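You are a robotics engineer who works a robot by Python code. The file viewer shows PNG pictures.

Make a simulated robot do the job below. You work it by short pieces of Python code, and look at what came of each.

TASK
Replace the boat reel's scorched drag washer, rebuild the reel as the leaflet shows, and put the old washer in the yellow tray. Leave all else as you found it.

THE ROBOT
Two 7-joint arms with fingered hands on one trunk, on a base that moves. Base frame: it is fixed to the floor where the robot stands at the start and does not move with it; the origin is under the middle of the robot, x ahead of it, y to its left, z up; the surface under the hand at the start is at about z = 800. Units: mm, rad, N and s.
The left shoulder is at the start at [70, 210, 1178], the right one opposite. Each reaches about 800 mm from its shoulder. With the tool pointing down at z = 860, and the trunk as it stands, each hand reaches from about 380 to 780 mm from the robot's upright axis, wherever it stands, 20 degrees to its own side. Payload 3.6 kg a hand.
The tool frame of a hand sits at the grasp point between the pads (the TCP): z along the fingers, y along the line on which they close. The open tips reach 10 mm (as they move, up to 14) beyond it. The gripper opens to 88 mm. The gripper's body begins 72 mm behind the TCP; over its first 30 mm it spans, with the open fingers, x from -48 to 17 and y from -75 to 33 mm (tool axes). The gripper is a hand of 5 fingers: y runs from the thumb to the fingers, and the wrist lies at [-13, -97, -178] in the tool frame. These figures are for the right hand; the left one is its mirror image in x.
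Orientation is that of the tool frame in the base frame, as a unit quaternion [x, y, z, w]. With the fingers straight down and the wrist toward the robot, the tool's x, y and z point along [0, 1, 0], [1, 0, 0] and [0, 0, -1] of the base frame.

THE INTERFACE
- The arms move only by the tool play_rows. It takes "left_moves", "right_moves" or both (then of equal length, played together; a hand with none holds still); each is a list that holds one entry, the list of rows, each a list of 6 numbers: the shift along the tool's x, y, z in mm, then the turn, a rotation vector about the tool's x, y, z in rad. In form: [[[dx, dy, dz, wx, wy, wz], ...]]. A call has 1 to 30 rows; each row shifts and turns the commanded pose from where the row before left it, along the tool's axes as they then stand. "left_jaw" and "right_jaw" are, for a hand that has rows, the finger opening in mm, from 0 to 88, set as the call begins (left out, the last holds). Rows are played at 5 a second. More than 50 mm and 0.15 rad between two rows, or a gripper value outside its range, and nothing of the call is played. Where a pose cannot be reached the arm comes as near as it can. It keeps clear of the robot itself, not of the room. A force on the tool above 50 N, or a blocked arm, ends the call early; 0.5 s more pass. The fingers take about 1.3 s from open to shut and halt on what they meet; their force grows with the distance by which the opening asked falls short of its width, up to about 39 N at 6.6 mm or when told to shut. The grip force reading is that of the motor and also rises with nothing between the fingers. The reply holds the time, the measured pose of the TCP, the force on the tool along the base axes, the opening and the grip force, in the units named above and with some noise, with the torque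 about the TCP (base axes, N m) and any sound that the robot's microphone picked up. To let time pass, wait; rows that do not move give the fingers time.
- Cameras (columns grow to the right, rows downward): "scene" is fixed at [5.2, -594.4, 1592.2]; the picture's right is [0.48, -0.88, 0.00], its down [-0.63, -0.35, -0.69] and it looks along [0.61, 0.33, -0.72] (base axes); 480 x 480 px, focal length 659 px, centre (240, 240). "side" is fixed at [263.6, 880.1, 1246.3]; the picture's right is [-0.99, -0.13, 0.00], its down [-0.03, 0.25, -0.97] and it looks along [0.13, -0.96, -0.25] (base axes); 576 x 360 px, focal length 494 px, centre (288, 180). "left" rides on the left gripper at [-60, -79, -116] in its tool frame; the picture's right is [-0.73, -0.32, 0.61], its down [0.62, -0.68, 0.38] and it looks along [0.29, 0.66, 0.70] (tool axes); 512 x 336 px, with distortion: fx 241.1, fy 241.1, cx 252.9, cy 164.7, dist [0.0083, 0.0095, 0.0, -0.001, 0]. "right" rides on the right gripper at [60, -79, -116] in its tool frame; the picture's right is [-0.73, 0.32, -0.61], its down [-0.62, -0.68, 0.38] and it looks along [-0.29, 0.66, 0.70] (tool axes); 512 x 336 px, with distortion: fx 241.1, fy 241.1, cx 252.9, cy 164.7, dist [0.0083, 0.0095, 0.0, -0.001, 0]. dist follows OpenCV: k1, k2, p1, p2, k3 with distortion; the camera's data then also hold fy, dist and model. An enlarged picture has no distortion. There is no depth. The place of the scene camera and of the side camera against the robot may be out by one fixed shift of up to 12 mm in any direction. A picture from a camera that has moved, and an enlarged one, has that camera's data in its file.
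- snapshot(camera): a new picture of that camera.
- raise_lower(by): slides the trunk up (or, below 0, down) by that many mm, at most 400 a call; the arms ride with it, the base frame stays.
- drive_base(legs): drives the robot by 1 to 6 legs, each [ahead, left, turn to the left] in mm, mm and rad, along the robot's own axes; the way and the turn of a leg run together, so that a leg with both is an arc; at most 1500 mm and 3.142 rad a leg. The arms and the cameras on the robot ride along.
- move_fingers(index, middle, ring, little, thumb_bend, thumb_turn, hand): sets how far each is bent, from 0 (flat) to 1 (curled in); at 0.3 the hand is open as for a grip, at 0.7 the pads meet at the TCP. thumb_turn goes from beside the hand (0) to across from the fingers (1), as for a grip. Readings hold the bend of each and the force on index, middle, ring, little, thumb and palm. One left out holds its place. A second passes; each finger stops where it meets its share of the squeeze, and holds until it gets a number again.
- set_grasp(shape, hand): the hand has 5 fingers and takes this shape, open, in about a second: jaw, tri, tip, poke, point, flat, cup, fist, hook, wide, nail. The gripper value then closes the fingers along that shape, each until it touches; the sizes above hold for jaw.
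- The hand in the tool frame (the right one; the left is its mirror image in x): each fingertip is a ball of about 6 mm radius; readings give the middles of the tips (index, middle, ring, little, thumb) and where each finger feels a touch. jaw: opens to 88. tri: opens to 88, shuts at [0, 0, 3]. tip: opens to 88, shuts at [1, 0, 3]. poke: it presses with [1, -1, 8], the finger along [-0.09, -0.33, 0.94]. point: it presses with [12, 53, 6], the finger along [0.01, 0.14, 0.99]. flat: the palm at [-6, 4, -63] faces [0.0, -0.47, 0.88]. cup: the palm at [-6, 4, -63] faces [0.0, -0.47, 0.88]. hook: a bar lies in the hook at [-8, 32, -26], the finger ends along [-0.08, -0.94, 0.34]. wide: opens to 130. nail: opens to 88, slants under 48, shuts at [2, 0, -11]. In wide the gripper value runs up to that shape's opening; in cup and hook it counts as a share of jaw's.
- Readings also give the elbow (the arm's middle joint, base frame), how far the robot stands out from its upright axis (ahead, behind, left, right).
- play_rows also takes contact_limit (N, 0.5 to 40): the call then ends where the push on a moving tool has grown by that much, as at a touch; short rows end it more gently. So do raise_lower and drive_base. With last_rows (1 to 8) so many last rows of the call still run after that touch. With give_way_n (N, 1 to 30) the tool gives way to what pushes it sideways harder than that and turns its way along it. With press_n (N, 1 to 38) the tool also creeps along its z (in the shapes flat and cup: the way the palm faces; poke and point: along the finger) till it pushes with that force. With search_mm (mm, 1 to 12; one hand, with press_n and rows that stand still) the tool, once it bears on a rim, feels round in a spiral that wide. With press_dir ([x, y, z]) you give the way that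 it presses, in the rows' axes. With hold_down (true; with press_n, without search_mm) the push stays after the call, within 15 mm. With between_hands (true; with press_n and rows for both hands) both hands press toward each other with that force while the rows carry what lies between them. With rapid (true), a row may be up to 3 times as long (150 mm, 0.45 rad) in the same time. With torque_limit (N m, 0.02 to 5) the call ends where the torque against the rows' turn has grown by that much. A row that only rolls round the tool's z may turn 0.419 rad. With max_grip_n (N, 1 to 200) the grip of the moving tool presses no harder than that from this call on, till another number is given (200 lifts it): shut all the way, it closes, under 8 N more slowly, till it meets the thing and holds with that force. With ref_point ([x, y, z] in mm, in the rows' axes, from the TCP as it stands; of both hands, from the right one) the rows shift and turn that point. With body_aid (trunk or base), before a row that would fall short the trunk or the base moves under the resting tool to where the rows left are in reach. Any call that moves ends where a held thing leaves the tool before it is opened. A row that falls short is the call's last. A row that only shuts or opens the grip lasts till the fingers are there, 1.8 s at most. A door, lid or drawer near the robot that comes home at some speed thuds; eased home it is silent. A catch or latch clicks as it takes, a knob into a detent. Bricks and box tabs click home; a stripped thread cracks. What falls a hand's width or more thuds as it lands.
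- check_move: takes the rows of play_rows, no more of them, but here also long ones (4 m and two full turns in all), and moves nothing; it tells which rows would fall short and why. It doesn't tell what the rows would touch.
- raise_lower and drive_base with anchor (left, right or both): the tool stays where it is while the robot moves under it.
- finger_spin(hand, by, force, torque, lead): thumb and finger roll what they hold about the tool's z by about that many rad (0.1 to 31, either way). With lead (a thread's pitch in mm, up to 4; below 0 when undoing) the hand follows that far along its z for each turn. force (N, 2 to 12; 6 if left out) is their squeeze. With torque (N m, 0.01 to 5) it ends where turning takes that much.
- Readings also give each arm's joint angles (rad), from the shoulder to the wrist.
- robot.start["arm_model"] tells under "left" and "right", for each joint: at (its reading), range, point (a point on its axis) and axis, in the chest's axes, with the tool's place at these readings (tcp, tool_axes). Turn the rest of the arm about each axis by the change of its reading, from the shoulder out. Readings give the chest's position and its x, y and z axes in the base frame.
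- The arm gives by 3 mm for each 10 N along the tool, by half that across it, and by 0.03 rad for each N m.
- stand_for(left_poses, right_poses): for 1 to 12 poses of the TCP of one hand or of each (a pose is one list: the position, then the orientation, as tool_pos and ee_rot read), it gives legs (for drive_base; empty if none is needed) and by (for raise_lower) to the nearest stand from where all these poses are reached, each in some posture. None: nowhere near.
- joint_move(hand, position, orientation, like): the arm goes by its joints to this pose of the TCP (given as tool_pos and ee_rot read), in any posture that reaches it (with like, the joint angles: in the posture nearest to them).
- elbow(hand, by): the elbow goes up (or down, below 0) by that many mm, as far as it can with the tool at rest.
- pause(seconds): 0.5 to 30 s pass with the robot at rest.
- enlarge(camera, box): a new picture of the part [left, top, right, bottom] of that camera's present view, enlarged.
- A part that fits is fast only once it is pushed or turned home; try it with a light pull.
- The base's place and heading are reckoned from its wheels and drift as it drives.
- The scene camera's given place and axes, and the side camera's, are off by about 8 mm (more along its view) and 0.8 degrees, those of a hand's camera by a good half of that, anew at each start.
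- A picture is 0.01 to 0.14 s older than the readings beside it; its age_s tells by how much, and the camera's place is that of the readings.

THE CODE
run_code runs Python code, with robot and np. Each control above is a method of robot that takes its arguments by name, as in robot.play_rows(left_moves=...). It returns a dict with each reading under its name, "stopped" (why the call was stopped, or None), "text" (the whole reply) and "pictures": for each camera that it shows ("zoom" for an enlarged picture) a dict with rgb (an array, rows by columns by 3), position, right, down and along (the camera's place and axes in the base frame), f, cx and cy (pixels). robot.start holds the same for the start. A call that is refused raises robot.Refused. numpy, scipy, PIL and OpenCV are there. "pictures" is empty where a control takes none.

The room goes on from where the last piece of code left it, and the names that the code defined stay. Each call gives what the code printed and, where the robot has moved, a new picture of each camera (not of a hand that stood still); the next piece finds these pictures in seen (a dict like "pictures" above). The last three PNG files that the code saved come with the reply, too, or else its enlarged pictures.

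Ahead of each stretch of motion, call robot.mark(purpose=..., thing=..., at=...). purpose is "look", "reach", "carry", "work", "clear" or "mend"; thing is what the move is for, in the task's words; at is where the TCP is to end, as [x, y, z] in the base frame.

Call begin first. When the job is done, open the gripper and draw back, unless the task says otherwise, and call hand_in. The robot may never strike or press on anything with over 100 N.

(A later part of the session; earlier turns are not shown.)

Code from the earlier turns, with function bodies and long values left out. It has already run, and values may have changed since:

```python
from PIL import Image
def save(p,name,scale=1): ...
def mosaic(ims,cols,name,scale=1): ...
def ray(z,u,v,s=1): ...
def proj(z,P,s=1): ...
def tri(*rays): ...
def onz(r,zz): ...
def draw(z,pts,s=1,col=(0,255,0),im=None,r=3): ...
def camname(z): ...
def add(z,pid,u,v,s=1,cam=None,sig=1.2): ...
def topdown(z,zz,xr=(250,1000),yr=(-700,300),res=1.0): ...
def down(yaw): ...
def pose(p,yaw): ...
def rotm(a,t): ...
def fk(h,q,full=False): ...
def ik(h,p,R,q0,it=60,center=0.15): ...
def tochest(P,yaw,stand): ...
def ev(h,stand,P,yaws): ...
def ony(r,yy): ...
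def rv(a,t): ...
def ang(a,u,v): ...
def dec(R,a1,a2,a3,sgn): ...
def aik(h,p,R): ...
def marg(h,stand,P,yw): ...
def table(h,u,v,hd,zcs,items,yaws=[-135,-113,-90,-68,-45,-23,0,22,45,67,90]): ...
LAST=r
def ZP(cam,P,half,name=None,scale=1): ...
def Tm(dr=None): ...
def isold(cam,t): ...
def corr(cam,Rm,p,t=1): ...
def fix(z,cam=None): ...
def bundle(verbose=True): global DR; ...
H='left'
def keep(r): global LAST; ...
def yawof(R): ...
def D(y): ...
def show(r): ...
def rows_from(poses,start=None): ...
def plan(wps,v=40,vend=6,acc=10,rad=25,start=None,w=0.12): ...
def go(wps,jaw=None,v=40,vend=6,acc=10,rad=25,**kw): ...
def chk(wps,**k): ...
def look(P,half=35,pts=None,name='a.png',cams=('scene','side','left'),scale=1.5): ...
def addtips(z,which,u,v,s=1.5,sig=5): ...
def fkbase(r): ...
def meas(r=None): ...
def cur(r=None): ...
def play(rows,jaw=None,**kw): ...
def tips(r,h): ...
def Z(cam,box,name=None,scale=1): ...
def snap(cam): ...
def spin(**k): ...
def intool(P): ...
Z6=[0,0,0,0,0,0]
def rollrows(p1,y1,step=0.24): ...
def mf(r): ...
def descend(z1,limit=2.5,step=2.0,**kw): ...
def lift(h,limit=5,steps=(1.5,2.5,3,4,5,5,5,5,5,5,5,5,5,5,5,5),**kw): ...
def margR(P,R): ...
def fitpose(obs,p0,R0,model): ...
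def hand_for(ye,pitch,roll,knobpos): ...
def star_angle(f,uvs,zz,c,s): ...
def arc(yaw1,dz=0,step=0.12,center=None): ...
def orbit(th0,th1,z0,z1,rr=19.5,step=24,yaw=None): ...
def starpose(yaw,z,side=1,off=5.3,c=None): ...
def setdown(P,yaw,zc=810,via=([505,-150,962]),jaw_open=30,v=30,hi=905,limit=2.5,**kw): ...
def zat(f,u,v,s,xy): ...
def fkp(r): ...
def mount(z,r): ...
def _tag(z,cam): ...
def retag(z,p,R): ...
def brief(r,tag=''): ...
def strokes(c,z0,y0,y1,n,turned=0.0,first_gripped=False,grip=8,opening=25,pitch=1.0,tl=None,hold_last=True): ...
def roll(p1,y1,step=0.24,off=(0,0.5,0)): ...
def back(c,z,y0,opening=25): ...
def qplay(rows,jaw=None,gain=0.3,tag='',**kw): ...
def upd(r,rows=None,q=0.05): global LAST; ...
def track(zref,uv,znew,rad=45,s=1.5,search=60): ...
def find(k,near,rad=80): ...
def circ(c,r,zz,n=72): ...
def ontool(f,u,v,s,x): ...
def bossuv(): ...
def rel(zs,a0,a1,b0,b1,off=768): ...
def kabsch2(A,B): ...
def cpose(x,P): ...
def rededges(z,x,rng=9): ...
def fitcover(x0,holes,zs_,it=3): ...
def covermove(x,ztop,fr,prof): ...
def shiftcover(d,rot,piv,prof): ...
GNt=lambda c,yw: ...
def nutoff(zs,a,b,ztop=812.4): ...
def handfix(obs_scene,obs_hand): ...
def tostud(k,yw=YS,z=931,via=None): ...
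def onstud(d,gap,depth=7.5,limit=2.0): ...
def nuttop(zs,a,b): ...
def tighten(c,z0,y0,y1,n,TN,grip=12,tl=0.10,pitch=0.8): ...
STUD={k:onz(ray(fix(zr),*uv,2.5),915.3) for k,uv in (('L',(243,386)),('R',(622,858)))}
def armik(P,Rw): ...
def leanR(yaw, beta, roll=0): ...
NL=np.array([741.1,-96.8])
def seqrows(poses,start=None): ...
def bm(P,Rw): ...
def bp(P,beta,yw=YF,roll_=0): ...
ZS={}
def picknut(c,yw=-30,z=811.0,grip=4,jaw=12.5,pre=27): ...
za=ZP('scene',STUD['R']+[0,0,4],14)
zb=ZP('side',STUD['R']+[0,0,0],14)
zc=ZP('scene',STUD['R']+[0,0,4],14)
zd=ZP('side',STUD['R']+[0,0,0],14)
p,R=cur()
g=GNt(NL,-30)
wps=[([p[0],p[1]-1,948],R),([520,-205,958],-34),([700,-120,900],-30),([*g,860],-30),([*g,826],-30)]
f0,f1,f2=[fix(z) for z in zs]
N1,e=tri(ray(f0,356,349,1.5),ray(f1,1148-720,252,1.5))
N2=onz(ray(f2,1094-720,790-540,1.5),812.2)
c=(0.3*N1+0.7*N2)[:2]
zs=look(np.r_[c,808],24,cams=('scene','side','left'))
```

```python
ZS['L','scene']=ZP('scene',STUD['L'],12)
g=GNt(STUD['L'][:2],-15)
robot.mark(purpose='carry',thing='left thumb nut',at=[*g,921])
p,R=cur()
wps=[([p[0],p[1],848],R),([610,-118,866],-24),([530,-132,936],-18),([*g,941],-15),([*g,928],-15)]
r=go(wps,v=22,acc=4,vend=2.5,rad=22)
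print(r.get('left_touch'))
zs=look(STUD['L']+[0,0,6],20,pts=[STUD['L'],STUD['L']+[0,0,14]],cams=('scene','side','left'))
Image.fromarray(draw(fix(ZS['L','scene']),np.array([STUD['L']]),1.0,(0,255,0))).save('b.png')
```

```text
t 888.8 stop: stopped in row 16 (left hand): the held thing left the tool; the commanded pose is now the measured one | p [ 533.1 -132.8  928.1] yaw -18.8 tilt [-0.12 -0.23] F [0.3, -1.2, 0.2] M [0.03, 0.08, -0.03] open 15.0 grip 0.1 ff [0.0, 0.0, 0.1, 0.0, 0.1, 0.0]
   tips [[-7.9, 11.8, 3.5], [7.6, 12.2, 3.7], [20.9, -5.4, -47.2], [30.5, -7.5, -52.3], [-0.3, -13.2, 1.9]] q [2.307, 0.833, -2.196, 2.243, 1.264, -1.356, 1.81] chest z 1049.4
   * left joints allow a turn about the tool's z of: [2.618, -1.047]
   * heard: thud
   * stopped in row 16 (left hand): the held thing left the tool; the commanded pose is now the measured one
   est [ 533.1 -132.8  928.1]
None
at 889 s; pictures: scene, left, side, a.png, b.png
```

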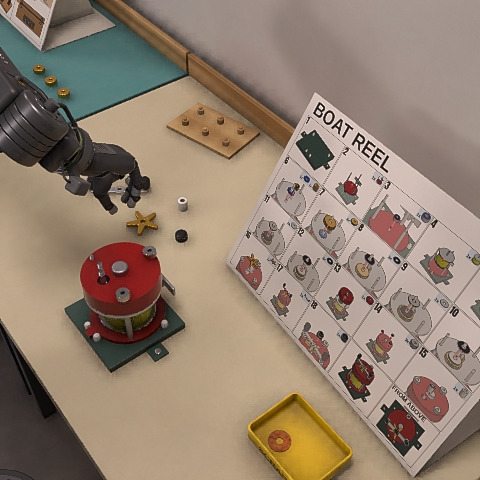

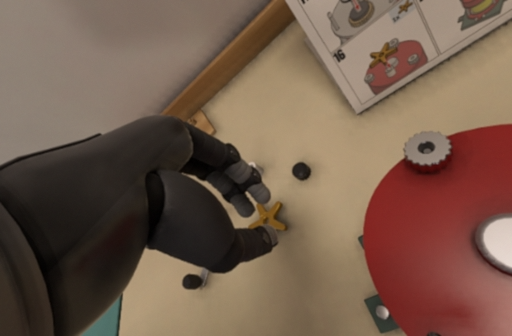

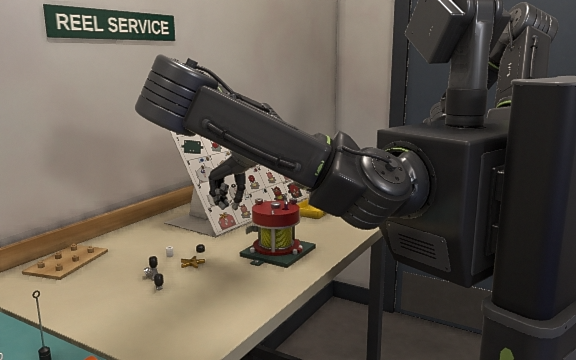

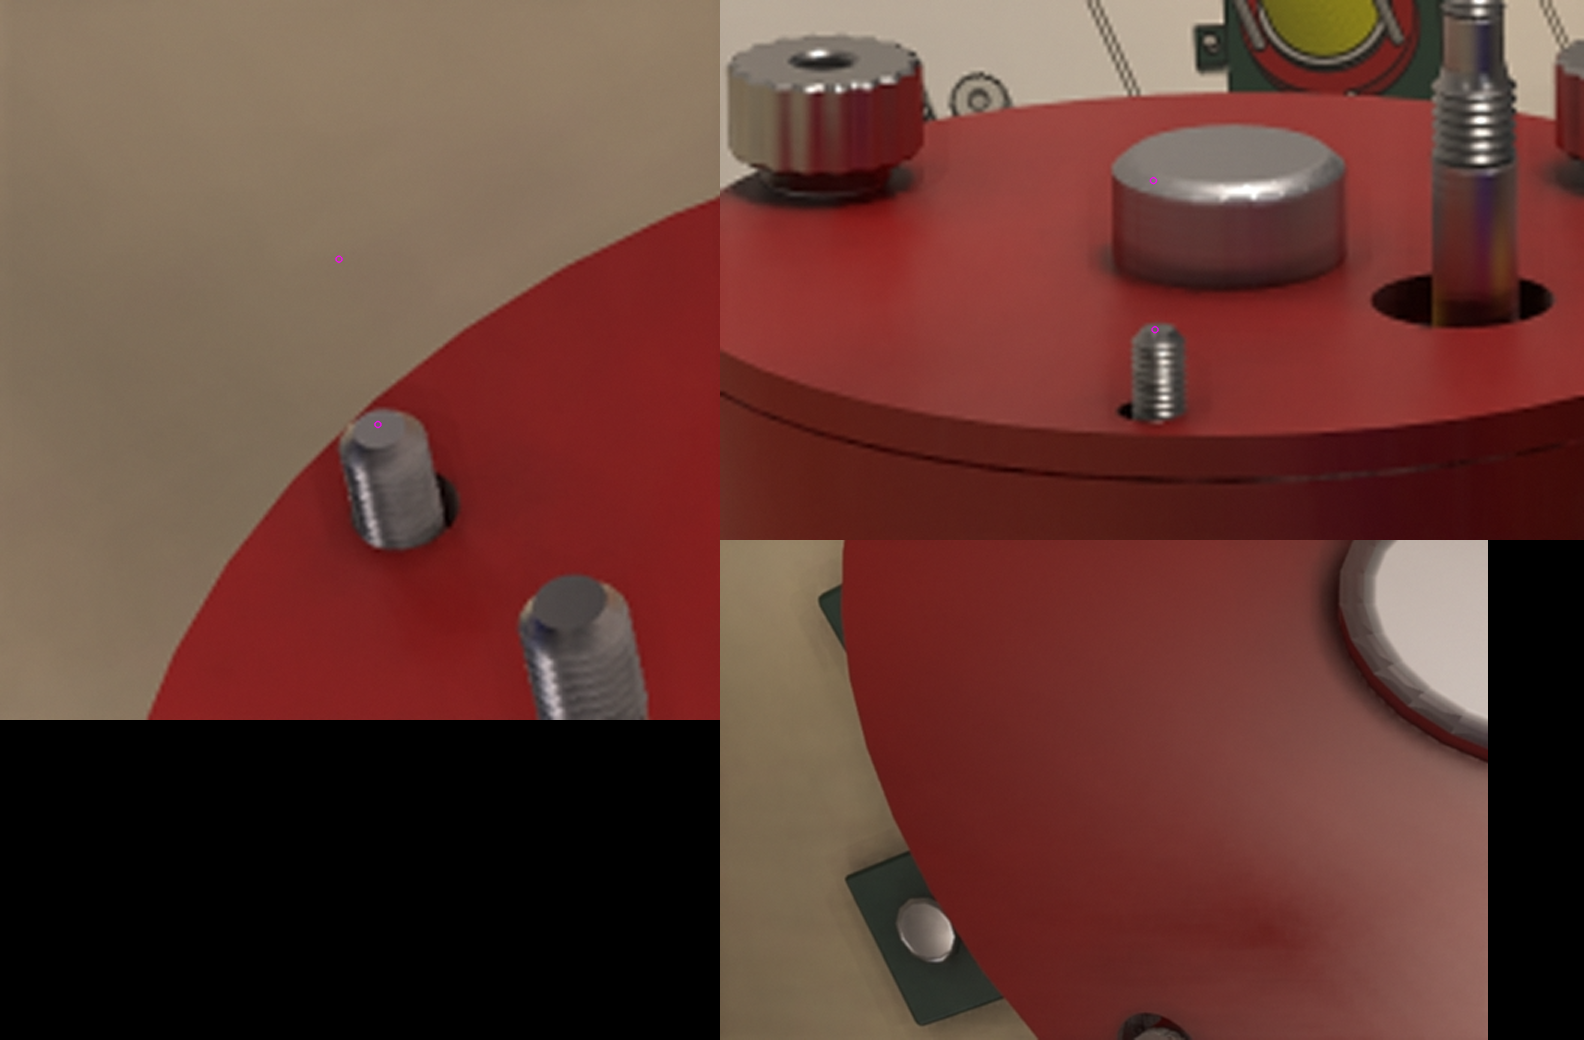

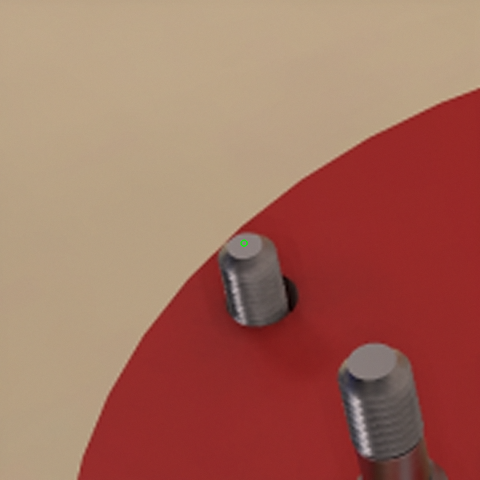

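```python
a=Z('side',[110,240,190,290]);b=Z('scene',[80,150,170,240])
mosaic([a,b],2,'a.png',1.5)
print(LAST['text'])
```

```text
time_s: 888.8
left_tool_pos: [533.1, -132.8, 928.1]
left_ee_rot: [0.813, 0.582, -0.002, 0.001]
left_contact_force: [0.3, -1.2, 0.2]
left_moment: [0.03, 0.08, -0.03]
left_opening: 15.0
left_grip_force: 0.1
left_shape: tri
left_bend: [0.65, 0.65, 0.96, 0.97, 0.63, 1.0]
left_finger forces: [0.0, 0.0, 0.1, 0.0, 0.1, 0.0]
left_fingertips: [[-7.9, 11.8, 3.5], [7.6, 12.2, 3.7], [20.9, -5.4, -47.2], [30.5, -7.5, -52.3], [-0.3, -13.2, 1.9]]
left_joint angles: [2.307, 0.833, -2.196, 2.243, 1.264, -1.356, 1.81]
left_elbow: [523.2, 180.6, 1186.9]
right_tool_pos: [112.4, -534.8, 899.4]
right_ee_rot: [0.919, 0.395, 0.0, -0.001]
right_contact_force: [1.1, -0.1, 0.0]
right_moment: [0.0, 0.02, -0.01]
right_opening: 87.4
right_grip_force: 0.1
right_shape: jaw
right_bend: [0.3, 0.3, 0.3, 0.3, 0.3, 0.97]
right_finger forces: [0.0, 0.0, 0.0, 0.1, 0.1, 0.0]
right_fingertips: [[4.9, 48.9, 1.8], [-9.4, 49.5, 2.8], [-23.8, 50.1, 0.0], [-35.9, 48.2, -15.6], [-0.5, -50.4, 1.2]]
right_joint angles: [-0.187, 2.571, -0.407, 2.173, 1.599, -0.04, 0.859]
right_elbow: [-108.2, -330.1, 1292.5]
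left joints allow a turn about the tool's z of: [2.618, -1.047]
trunk travel left (down, up): [-585.0, 355.0]
robot x, y, heading: [53.7, 44.1, -0.758]
stands out: [512.0, 267.0, 496.0, 460.0]
chest position: [56.9, 46.0, 1049.4]
chest axes: [[0.7261, -0.6876, -0.0026], [0.6876, 0.7261, -0.0006], [0.0023, -0.0013, 1.0]]
heard: thud
stopped in row 16 (left hand): the held thing left the tool; the commanded pose is now the measured one
at 889 s; pictures: a.png
```

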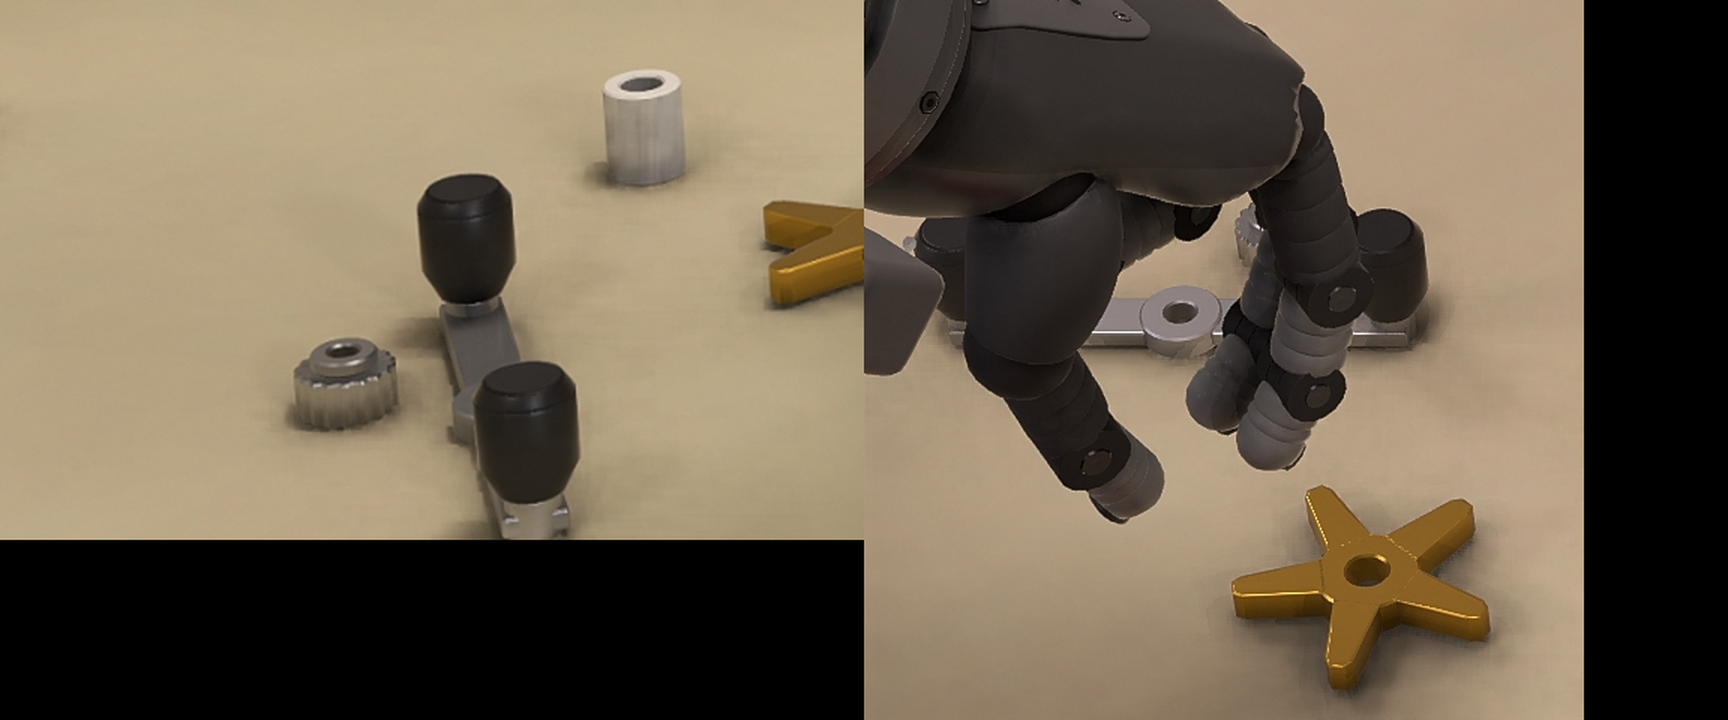

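```python
fa=fix(a);fb=fix(b)
NU=onz(ray(fa,343,351,1.5),812.4)[:2];print(NU)
print('knobs',onz(ray(fa,464,187,1.5),829.6),onz(ray(fa,524,376,1.5),829.6),'hub',onz(ray(fb,1179-864,311,1.5),805.5),'star',onz(ray(fb,1367-864,569,1.5),807.4),'sleeve',onz(ray(fa,642,84,1.5),821.5))
Image.fromarray(draw(fb,circ(NU,9,809.1,24),1.5,(255,0,255))).save('a.png')
for xy in [(740,-120),(750,-150),(760,-110),(730,-180),(700,-205),(770,-30)]:
    for yw in (-62,-75,-86):
        m=[bm(np.r_[xy,812],leanR(yw,b_)) for b_ in (-56,-25,0,10,20)]
        Rw=leanR(yw,-56);cam=np.r_[xy,810]+Rw.apply([-60,-79,-116])
        print(xy,yw,np.round(m,2),'cam',np.round(cam))
print([bm(np.r_[NU,811],leanR(y_,22)) for y_ in (-55,-62,-70)])
```

```text
[695.09 -24.79]
knobs [685.45 -63.63 829.6 ] [642.38  17.45 829.6 ] hub [663.85 -20.56 805.5 ] star [ 615.19 -101.96  807.4 ] sleeve [ 676.89 -138.12  821.5 ]
(740, -120) -62 [0.25 0.56 0.68 0.68 0.59] cam [ 588. -111.  825.]
(740, -120) -75 [0.43 0.71 0.67 0.57 0.39] cam [594. -77. 825.]
(740, -120) -86 [0.65 0.75 0.6  0.42 0.18] cam [605. -50. 825.]
(750, -150) -62 [0.27 0.59 0.71 0.66 0.56] cam [ 598. -141.  825.]
(750, -150) -75 [0.46 0.7  0.65 0.53 0.34] cam [ 604. -107.  825.]
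(750, -150) -86 [ 0.66  0.79  0.56  0.36 -1.  ] cam [615. -80. 825.]
(760, -110) -62 [0.29 0.59 0.7  0.65 0.52] cam [ 608. -101.  825.]
(760, -110) -75 [0.49 0.73 0.63 0.5  0.31] cam [614. -67. 825.]
(760, -110) -86 [ 0.72  0.8   0.54  0.33 -1.  ] cam [625. -40. 825.]
(730, -180) -62 [0.25 0.55 0.71 0.69 0.62] cam [ 578. -171.  825.]
(730, -180) -75 [0.4  0.66 0.67 0.59 0.41] cam [ 584. -137.  825.]
(730, -180) -86 [0.59 0.77 0.61 0.42 0.13] cam [ 595. -110.  825.]
(700, -205) -62 [0.19 0.5  0.68 0.72 0.7 ] cam [ 548. -196.  825.]
(700, -205) -75 [0.32 0.61 0.71 0.65 0.49] cam [ 554. -162.  825.]
(700, -205) -86 [0.49 0.74 0.64 0.51 0.31] cam [ 565. -135.  825.]
(770, -30) -62 [0.34 0.66 0.69 0.62 0.48] cam [618. -21. 825.]
(770, -30) -75 [0.6  0.74 0.59 0.45 0.24] cam [624.  13. 825.]
(770, -30) -86 [ 0.67  0.8   0.5   0.3  -1.  ] cam [635.  40. 825.]
[np.float64(0.6881546249279205), np.float64(0.6081869449124571), np.float64(0.5146688388010601)]
at 889 s; pictures: a.png
```

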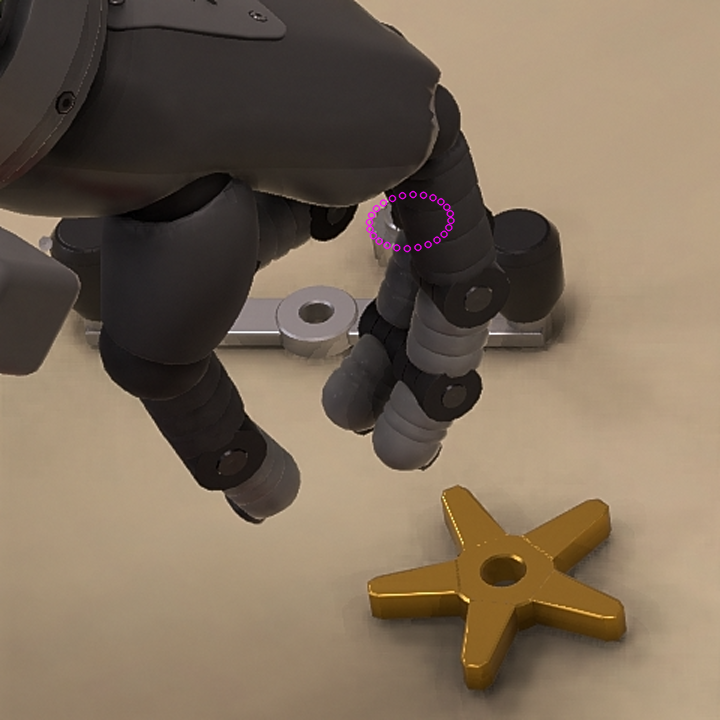

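```python
robot.mark(purpose='mend',thing='dropped thumb nut (reach to turn it over)',at=[*NU,811])
r=robot.set_grasp(shape='tip',hand='left');upd(r,[])
TB=np.array([0.0,-1.2,2.7])
wps=[bp([660,-50,900],12,-52),bp([*NU,858],21,-65),bp([*NU,822.5],22,-66)]
chk(wps,v=34,acc=8,vend=4)
r=go(wps,jaw=31,v=34,acc=8,vend=4,max_grip_n=3.5)
zs=look(np.r_[NU,812],28,pts=circ(NU,9,809.1,24),cams=('scene','side','left'))
```

```text
13 every row is in reach
left fingertips at the last pose, as now bent (base frame): [[715.0, -70.0, 825.0], [715.0, -14.0, 860.0], [728.0, -5.0, 861.0], [738.0, 1.0, 863.0], [676.0, 19.0, 824.0]]
t 893.9 stop: None | p [696.6 -24.3 825.3] yaw -65.7 tilt [-19.22  -8.64] F [-0.5, -1.4, 0.5] M [-0.03, 0.04, 0.0] open 32.7 grip 0.0 ff [0.0, 0.2, 0.1, 0.0, 0.1, 0.0]
   tips [[0.4, 20.7, 3.0], [7.5, -4.6, -39.4], [20.6, -6.0, -46.1], [30.5, -7.5, -52.3], [-0.2, -22.4, 2.4]] q [1.827, 1.326, -2.089, 1.473, 2.306, -0.827, -0.473] chest z 1048.6
   * left joints allow a turn about the tool's z of: [0.698, -2.094]
   est [696.55 -24.86 825.16]
at 894 s; pictures: scene, left, side, a.png
```

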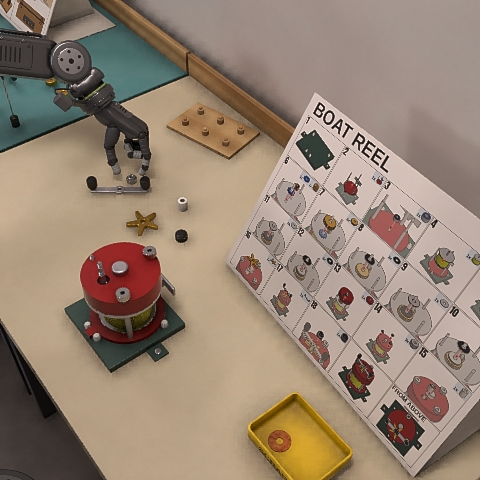

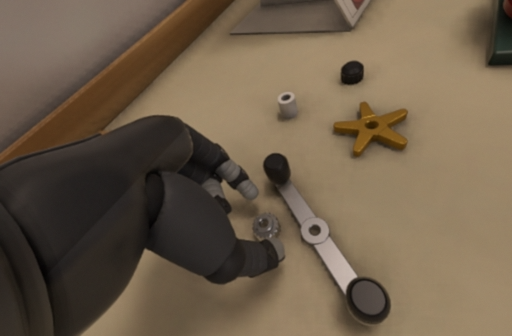

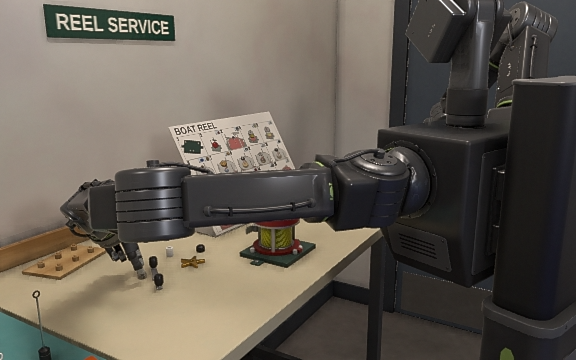

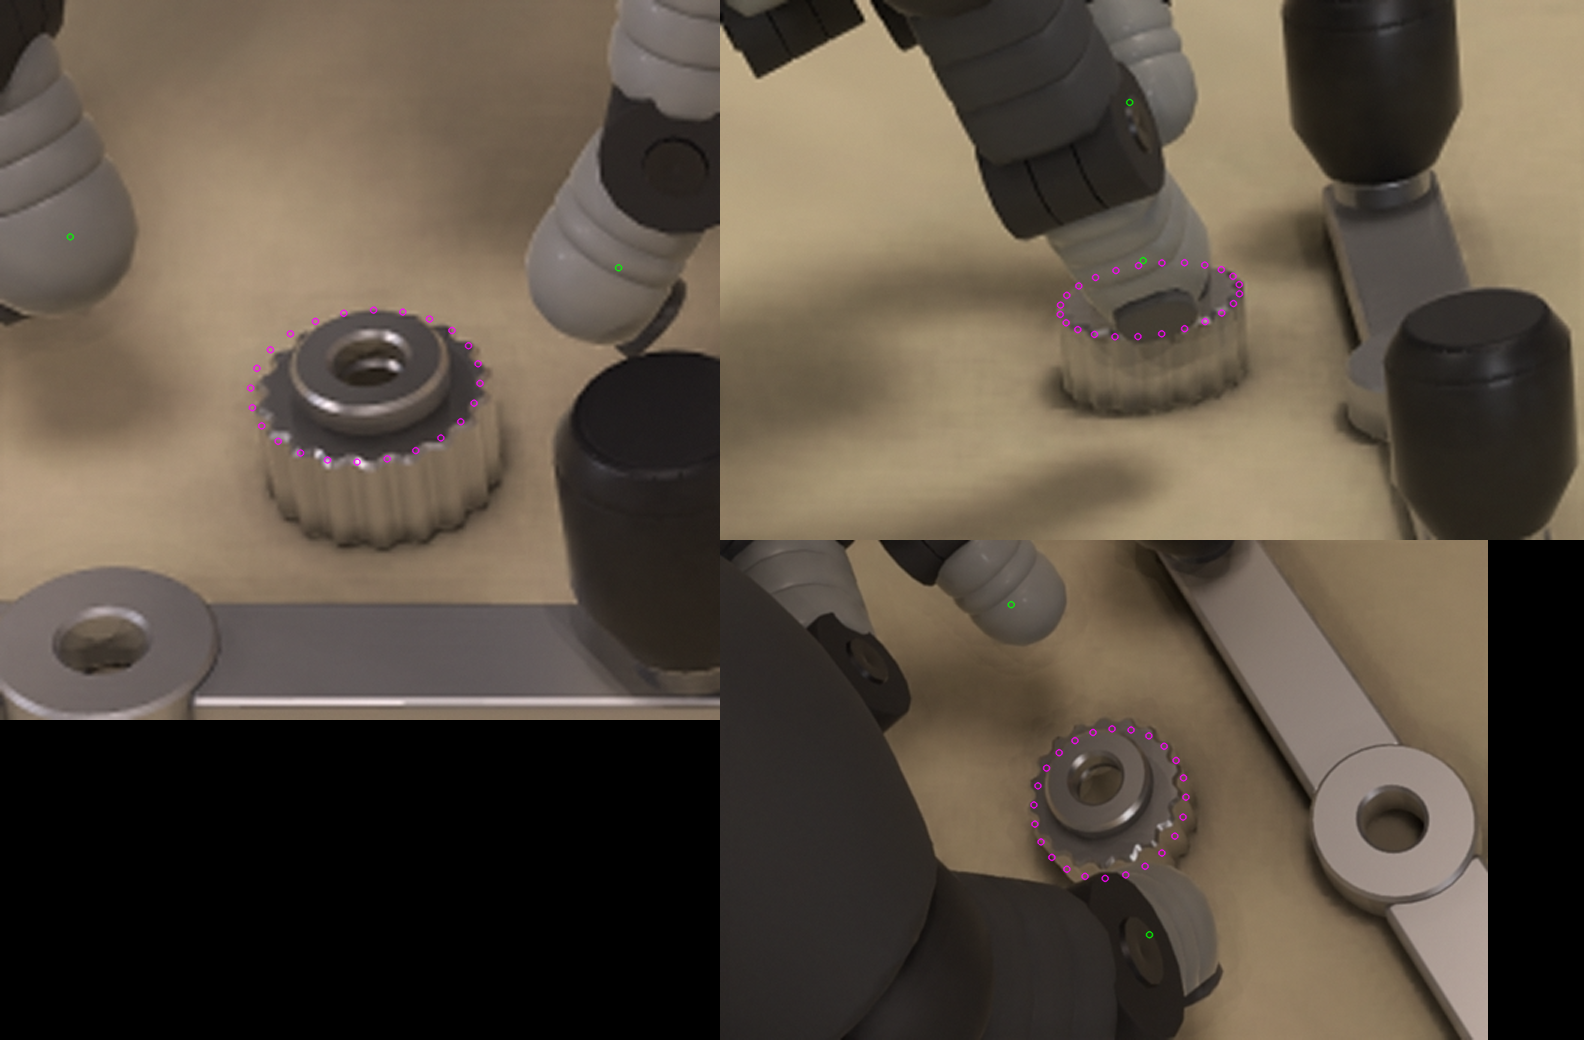

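```python
f0,f1,f2=[fix(z) for z in zs]
I,e1=tri(ray(f0,598,274,1.5),ray(f1,1143-720,98,1.5));T,e2=tri(ray(f0,57,237,1.5),ray(f1,1143-720,265,1.5))
print(I,e1,intool(I));print(T,e2,intool(T));M=(I+T)/2;print('mid',M,'est',tips(LAST,H)[[0,4]].mean(0))
N1=onz(ray(f0,370,358,1.5),812.2);N2=onz(ray(f2,1095-720,778-540,1.5),812.2);N3,e=tri(ray(f0,370,358,1.5),ray(f1,1153-720,298-33,1.5));print(N1,N2,N3,e)
```

```text
[702.44 -43.52 822.95] [0.14, 0.14] [-1.28 19.44  2.88]
[685.97  -3.91 822.96] [0.04, 0.04] [ -0.2  -23.44   2.46]
mid [694.21 -23.72 822.96] est [695.37 -24.45 822.62]
[695.2  -25.57 812.2 ] [695.89 -26.23 812.2 ] [694.9  -25.82 812.52] [0.01, 0.01]
at 894 s; pictures: none, as the robot has not moved
```

```python
NU=np.array([695.0,-25.7])
p,R=cur();d=np.array([0.9,-1.8])
pr=[(0.5,2.5),(0.9,5.5),(1,8.5),(1,11),(1,12.7),(1,13.7)]
r=qplay(rows_from([(p+np.r_[d*s,-z],R) for s,z in pr]),jaw=25,gain=0)
zs=look(np.r_[NU,808],24,pts=circ(NU,9,809.1,24),cams=('scene','side','left'))
```

```text
t 895.5 p [696.9 -27.5 812.5] yaw -66 F [ 0.2 -0.4 -0.1] Mz 0.04 open 23.7 ff [0.0, 0.0, 0.0]
at 896 s; pictures: scene, left, side, a.png
```

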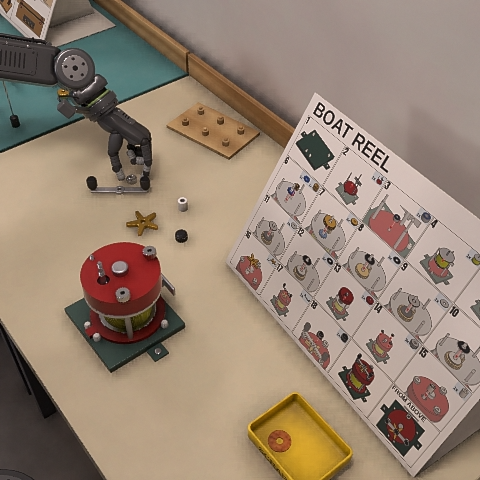

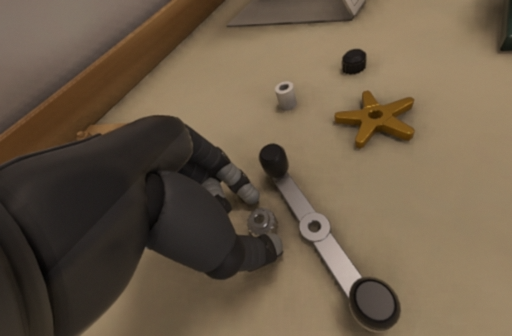

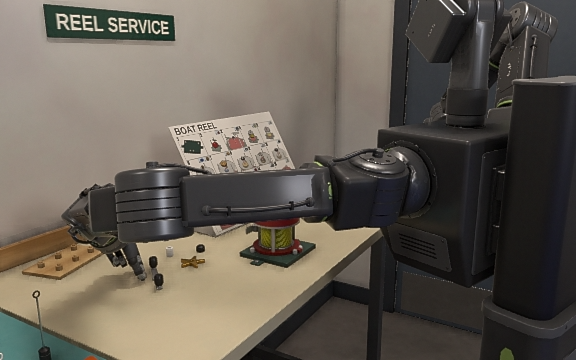

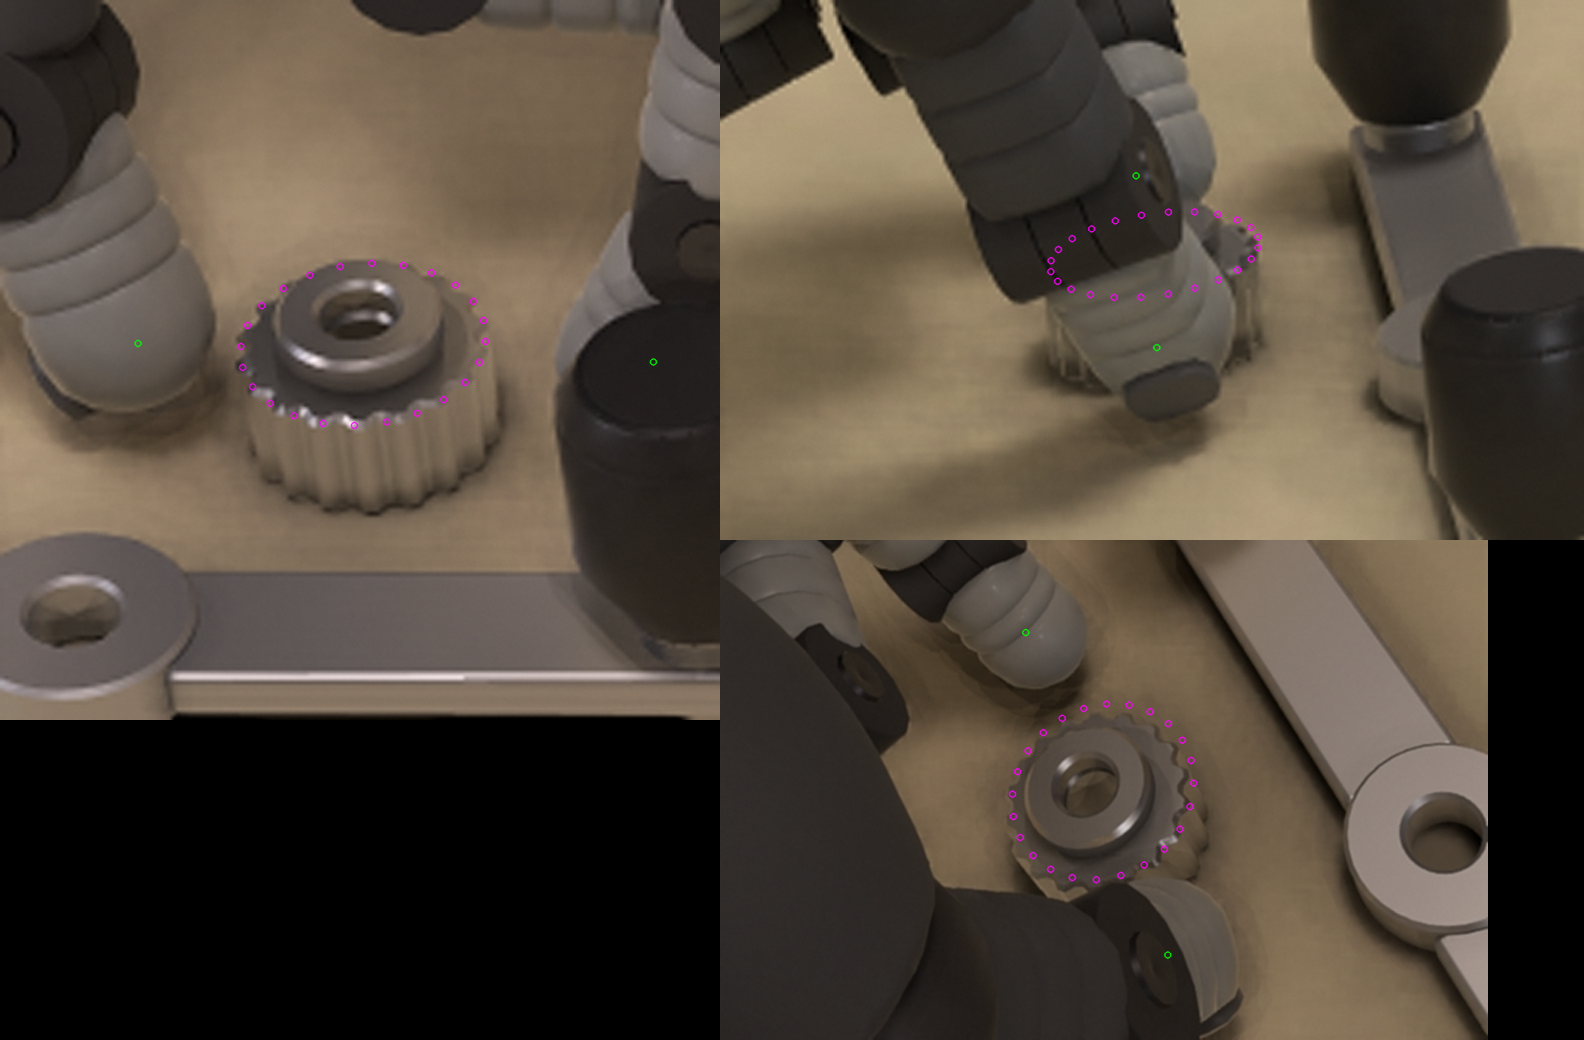

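```python
p,R=cur();dn=R.inv().apply([0,0,-1]).tolist()
rows=rows_from([(p+[0.0,0.6,-1.0],R),(p+[0.0,0.8,-1.6],R)])
qplay(rows,gain=0,tag='down')
r=play([Z6]*6,jaw=11,max_grip_n=3.8,press_n=1.5,press_dir=dn)
print(r.get('left_touch'))
zs0=look(np.r_[NU,808],24,pts=circ(NU,9,809.1,24),cams=('scene','side','left'),name='b.png')
robot.mark(purpose='mend',thing='dropped thumb nut (lay it on its side)',at=[703,-207,809])
p,R=cur()
r=play(rows_from([(p+[0,0,z],R) for z in (1,2.5,4.5,7,9,10)]))
print(r.get('left_touch'))
zs=look(cur()[0]+cur()[1].apply([0,0,3]),24,cams=('scene','side','left'))
```

```text
down t 896.3 p [696.4 -25.6 810.7] yaw -66 F [-0.9 -1.2  0.2] Mz -0.04 open 23.7 ff [0.1, 0.0, 0.1]  
t 898.6 stop: None | p [696.6 -25.4 810.2] yaw -65.8 tilt [-19.24  -8.5 ] F [0.6, 0.1, 1.1] M [-0.02, 0.0, -0.02] open 14.2 grip 3.8 ff [3.2, 0.1, 0.1, 0.0, 3.9, 0.1]
   tips [[-2.0, 11.7, 2.8], [6.9, -2.9, -45.4], [21.1, -4.7, -51.0], [31.1, -5.9, -56.3], [-0.5, -14.8, 1.7]] q [1.775, 1.309, -2.082, 1.452, 2.334, -0.798, -0.51] chest z 1048.6
   * left_mean force: [0.42, 0.38, 1.92]
   * left_touch: [[0.4, 8.0, 4.0], -, -, -, [0.0, -10.9, 4.7]]
   * right_mean force: [0.04, 0.22, 0.01]
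   * left joints allow a turn about the tool's z of: [0.698, -2.094]
   est [696.6 -25.4 810.2]
[[0.4, 8.0, 4.0], None, None, None, [0.0, -10.9, 4.7]]
t 900.3 stop: None | p [696.9 -28.  821.6] yaw -65.8 tilt [-19.24  -8.5 ] F [0.0, -0.1, 0.8] M [-0.01, 0.01, 0.0] open 14.3 grip 4.0 ff [2.9, 0.1, 0.0, 0.1, 2.9, 0.1]
   tips [[-2.0, 11.7, 2.8], [7.5, -3.5, -45.5], [21.1, -4.7, -51.0], [31.1, -5.9, -56.3], [-1.1, -14.8, 1.9]] q [1.799, 1.318, -2.072, 1.464, 2.311, -0.82, -0.48] chest z 1048.6
   * left_touch: [[-0.8, 8.0, 3.6], -, -, -, [-1.6, -10.5, 2.5]]
   * left joints allow a turn about the tool's z of: [0.698, -2.094]
   est [696.74 -26.6  820.85]
[[-0.8, 8.0, 3.6], None, None, None, [-1.6, -10.5, 2.5]]
at 900 s; pictures: scene, left, side, b.png, a.png
```

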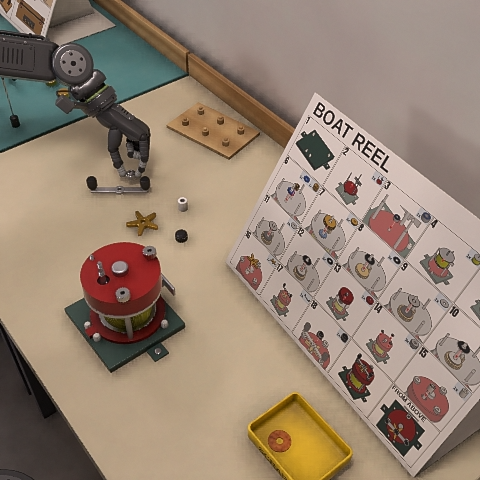

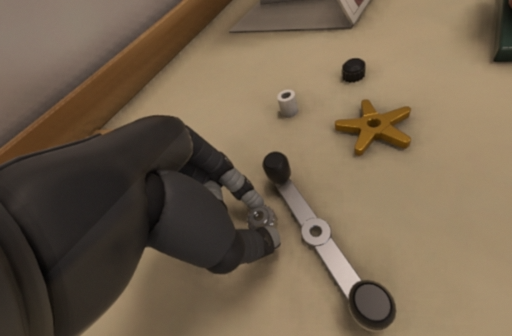

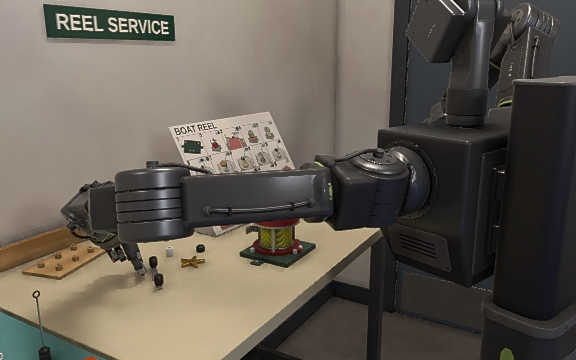

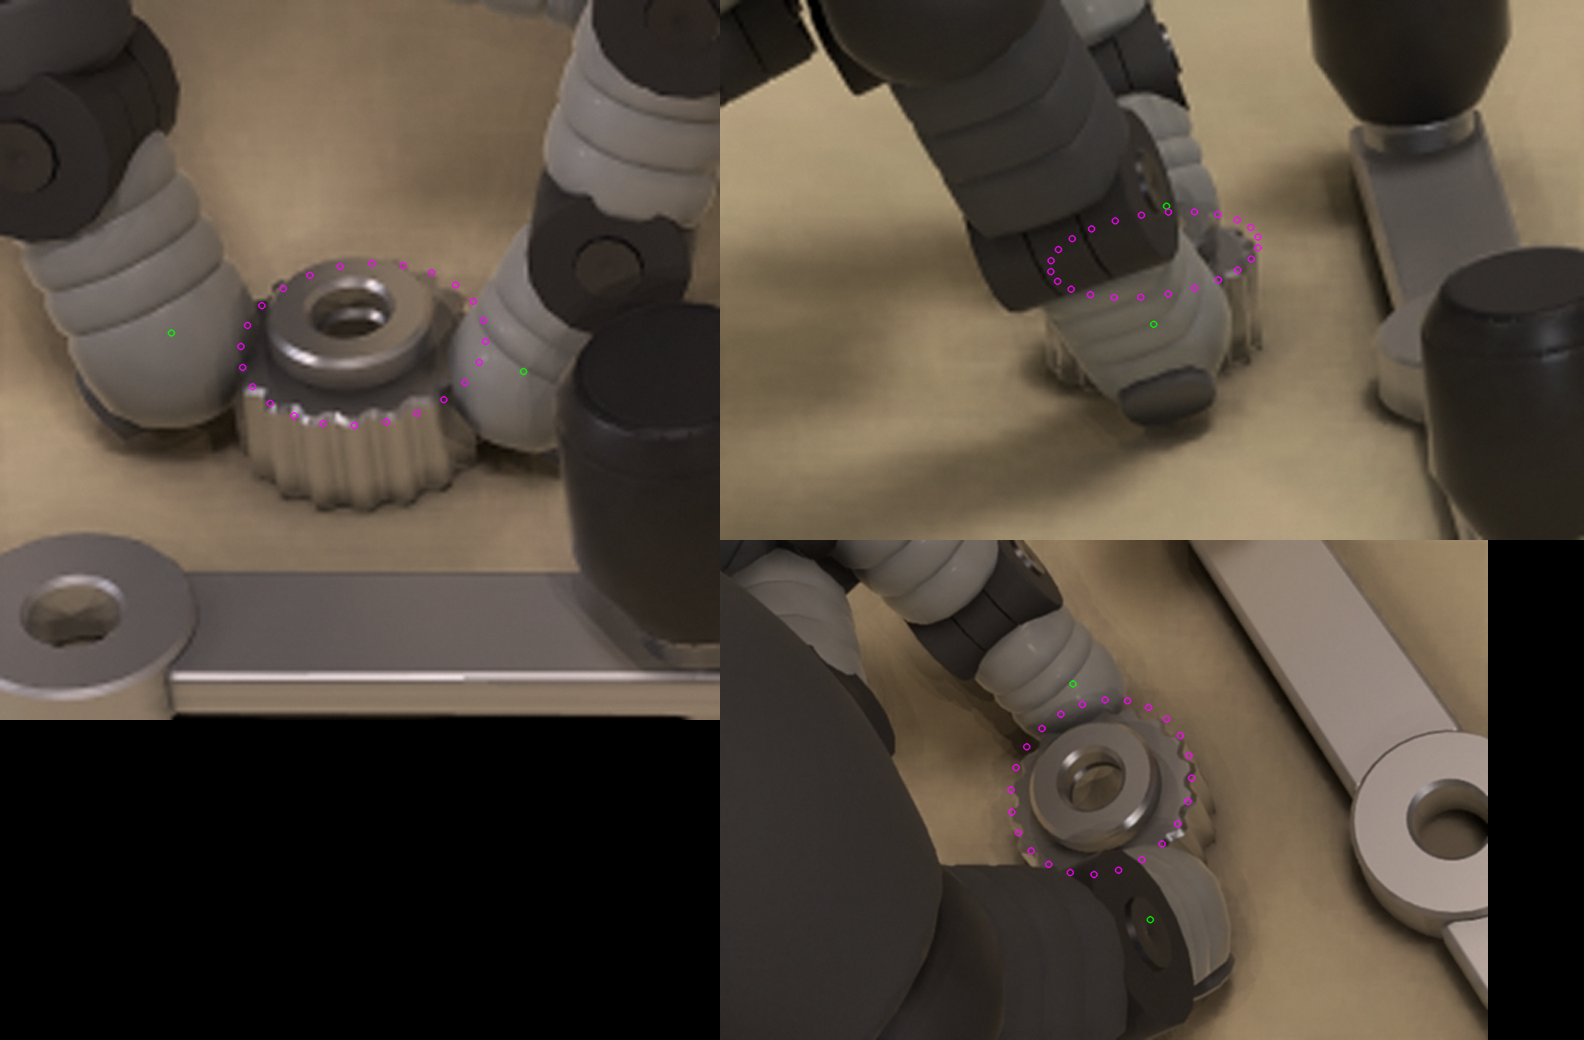

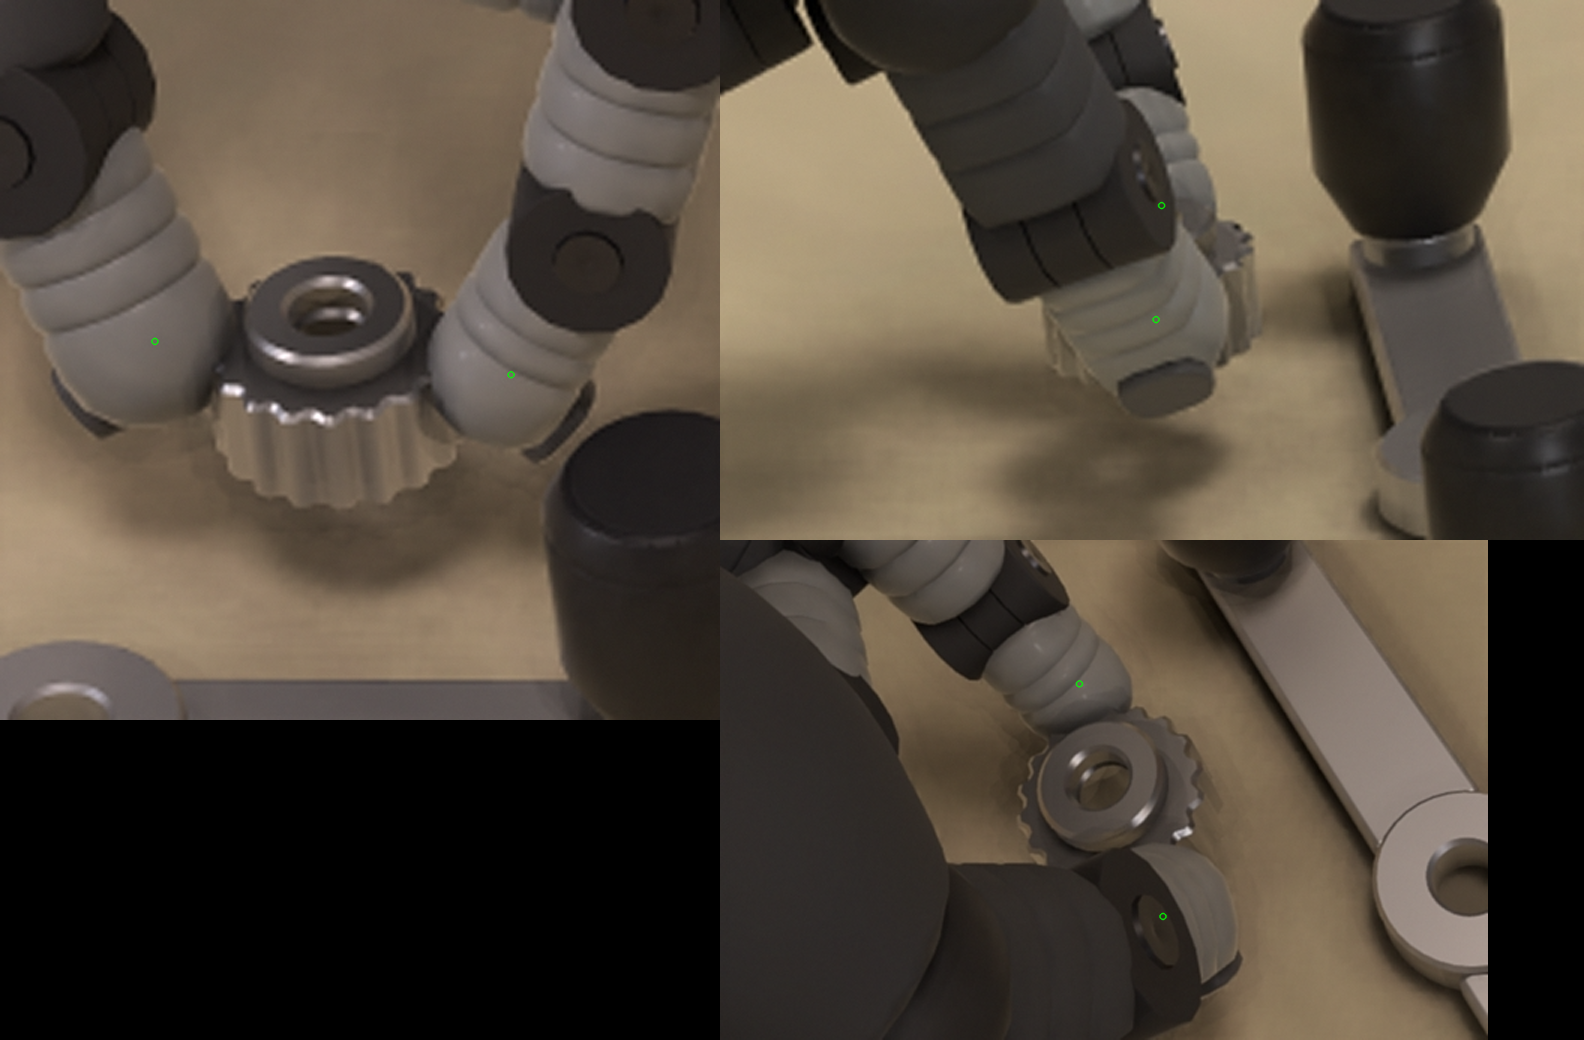

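```python
TB=np.array([-1.0,-1.4,2.6])
wps=[bp([726,-50,819],16,-70),bp([738,-130,819],-8,-78),bp([718,-190,818],-40,-85),bp([708,-205,813.5],-52,-86)]
chk(wps,v=16,acc=5,vend=3,rad=25)
r=go(wps,v=16,acc=5,vend=3,rad=25)
if r['stopped'] is None:
    wps=[bp([708+dx,-205+0.07*dx,z],-52) for dx,z in ((0,812.4),(-0.2,811.4),(-0.9,810.7),(-1.7,810.1),(-2.5,809.6),(-3.2,809.2))]
    r=play(rows_from(wps),contact_limit=2.2)
print(r.get('left_touch'))
zs=look(cur()[0]+cur()[1].apply([0,0,3]),24,cams=('side','left'))
```

```text
17 every row is in reach
left fingertips at the last pose, as now bent (base frame): [[711.0, -218.0, 813.0], [676.0, -205.0, 850.0], [681.0, -203.0, 864.0], [683.0, -202.0, 875.0], [708.0, -191.0, 814.0]]
t 904.8 stop: None | p [ 707.1 -208.3  815.2] yaw -85.9 tilt [44.88  3.09] F [-0.7, -0.2, -0.2] M [-0.06, 0.02, 0.0] open 13.0 grip 4.1 ff [3.3, 0.0, 0.0, 0.0, 3.4, 0.0]
   tips [[-0.5, 12.4, 4.3], [7.5, -3.5, -45.5], [21.3, -4.1, -51.3], [31.1, -5.9, -56.3], [-1.0, -14.4, 3.6]] q [1.648, 0.84, -2.039, 1.733, 0.318, -0.846, 0.564] chest z 1049.5
   * left_touch: [[-0.3, 7.4, 3.2], -, -, -, [-0.8, -9.2, 2.8]]
   * left joints allow a turn about the tool's z of: [2.269, -0.873]
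   est [ 706.89 -207.42  815.54]
t 906.2 stop: None | p [ 703.9 -206.   810.3] yaw -85.9 tilt [44.88  3.09] F [1.0, -0.2, -0.3] M [0.01, 0.04, -0.01] open 14.7 grip 3.2 ff [3.2, 0.1, 0.1, 0.0, 3.3, 0.0]
   tips [[-0.5, 12.4, 4.3], [7.5, -3.5, -45.5], [21.3, -4.1, -51.3], [31.1, -5.9, -56.3], [0.1, -13.7, 2.3]] q [1.637, 0.845, -2.037, 1.747, 0.3, -0.857, 0.576] chest z 1049.5
   * left_touch: [[-0.1, 8.8, 2.9], -, -, -, [0.4, -10.2, 2.3]]
   * left joints allow a turn about the tool's z of: [2.269, -0.873]
   est [ 703.63 -206.46  811.11]
[[-0.1, 8.8, 2.9], None, None, None, [0.4, -10.2, 2.3]]
at 906 s; pictures: scene, left, side, a.png
```

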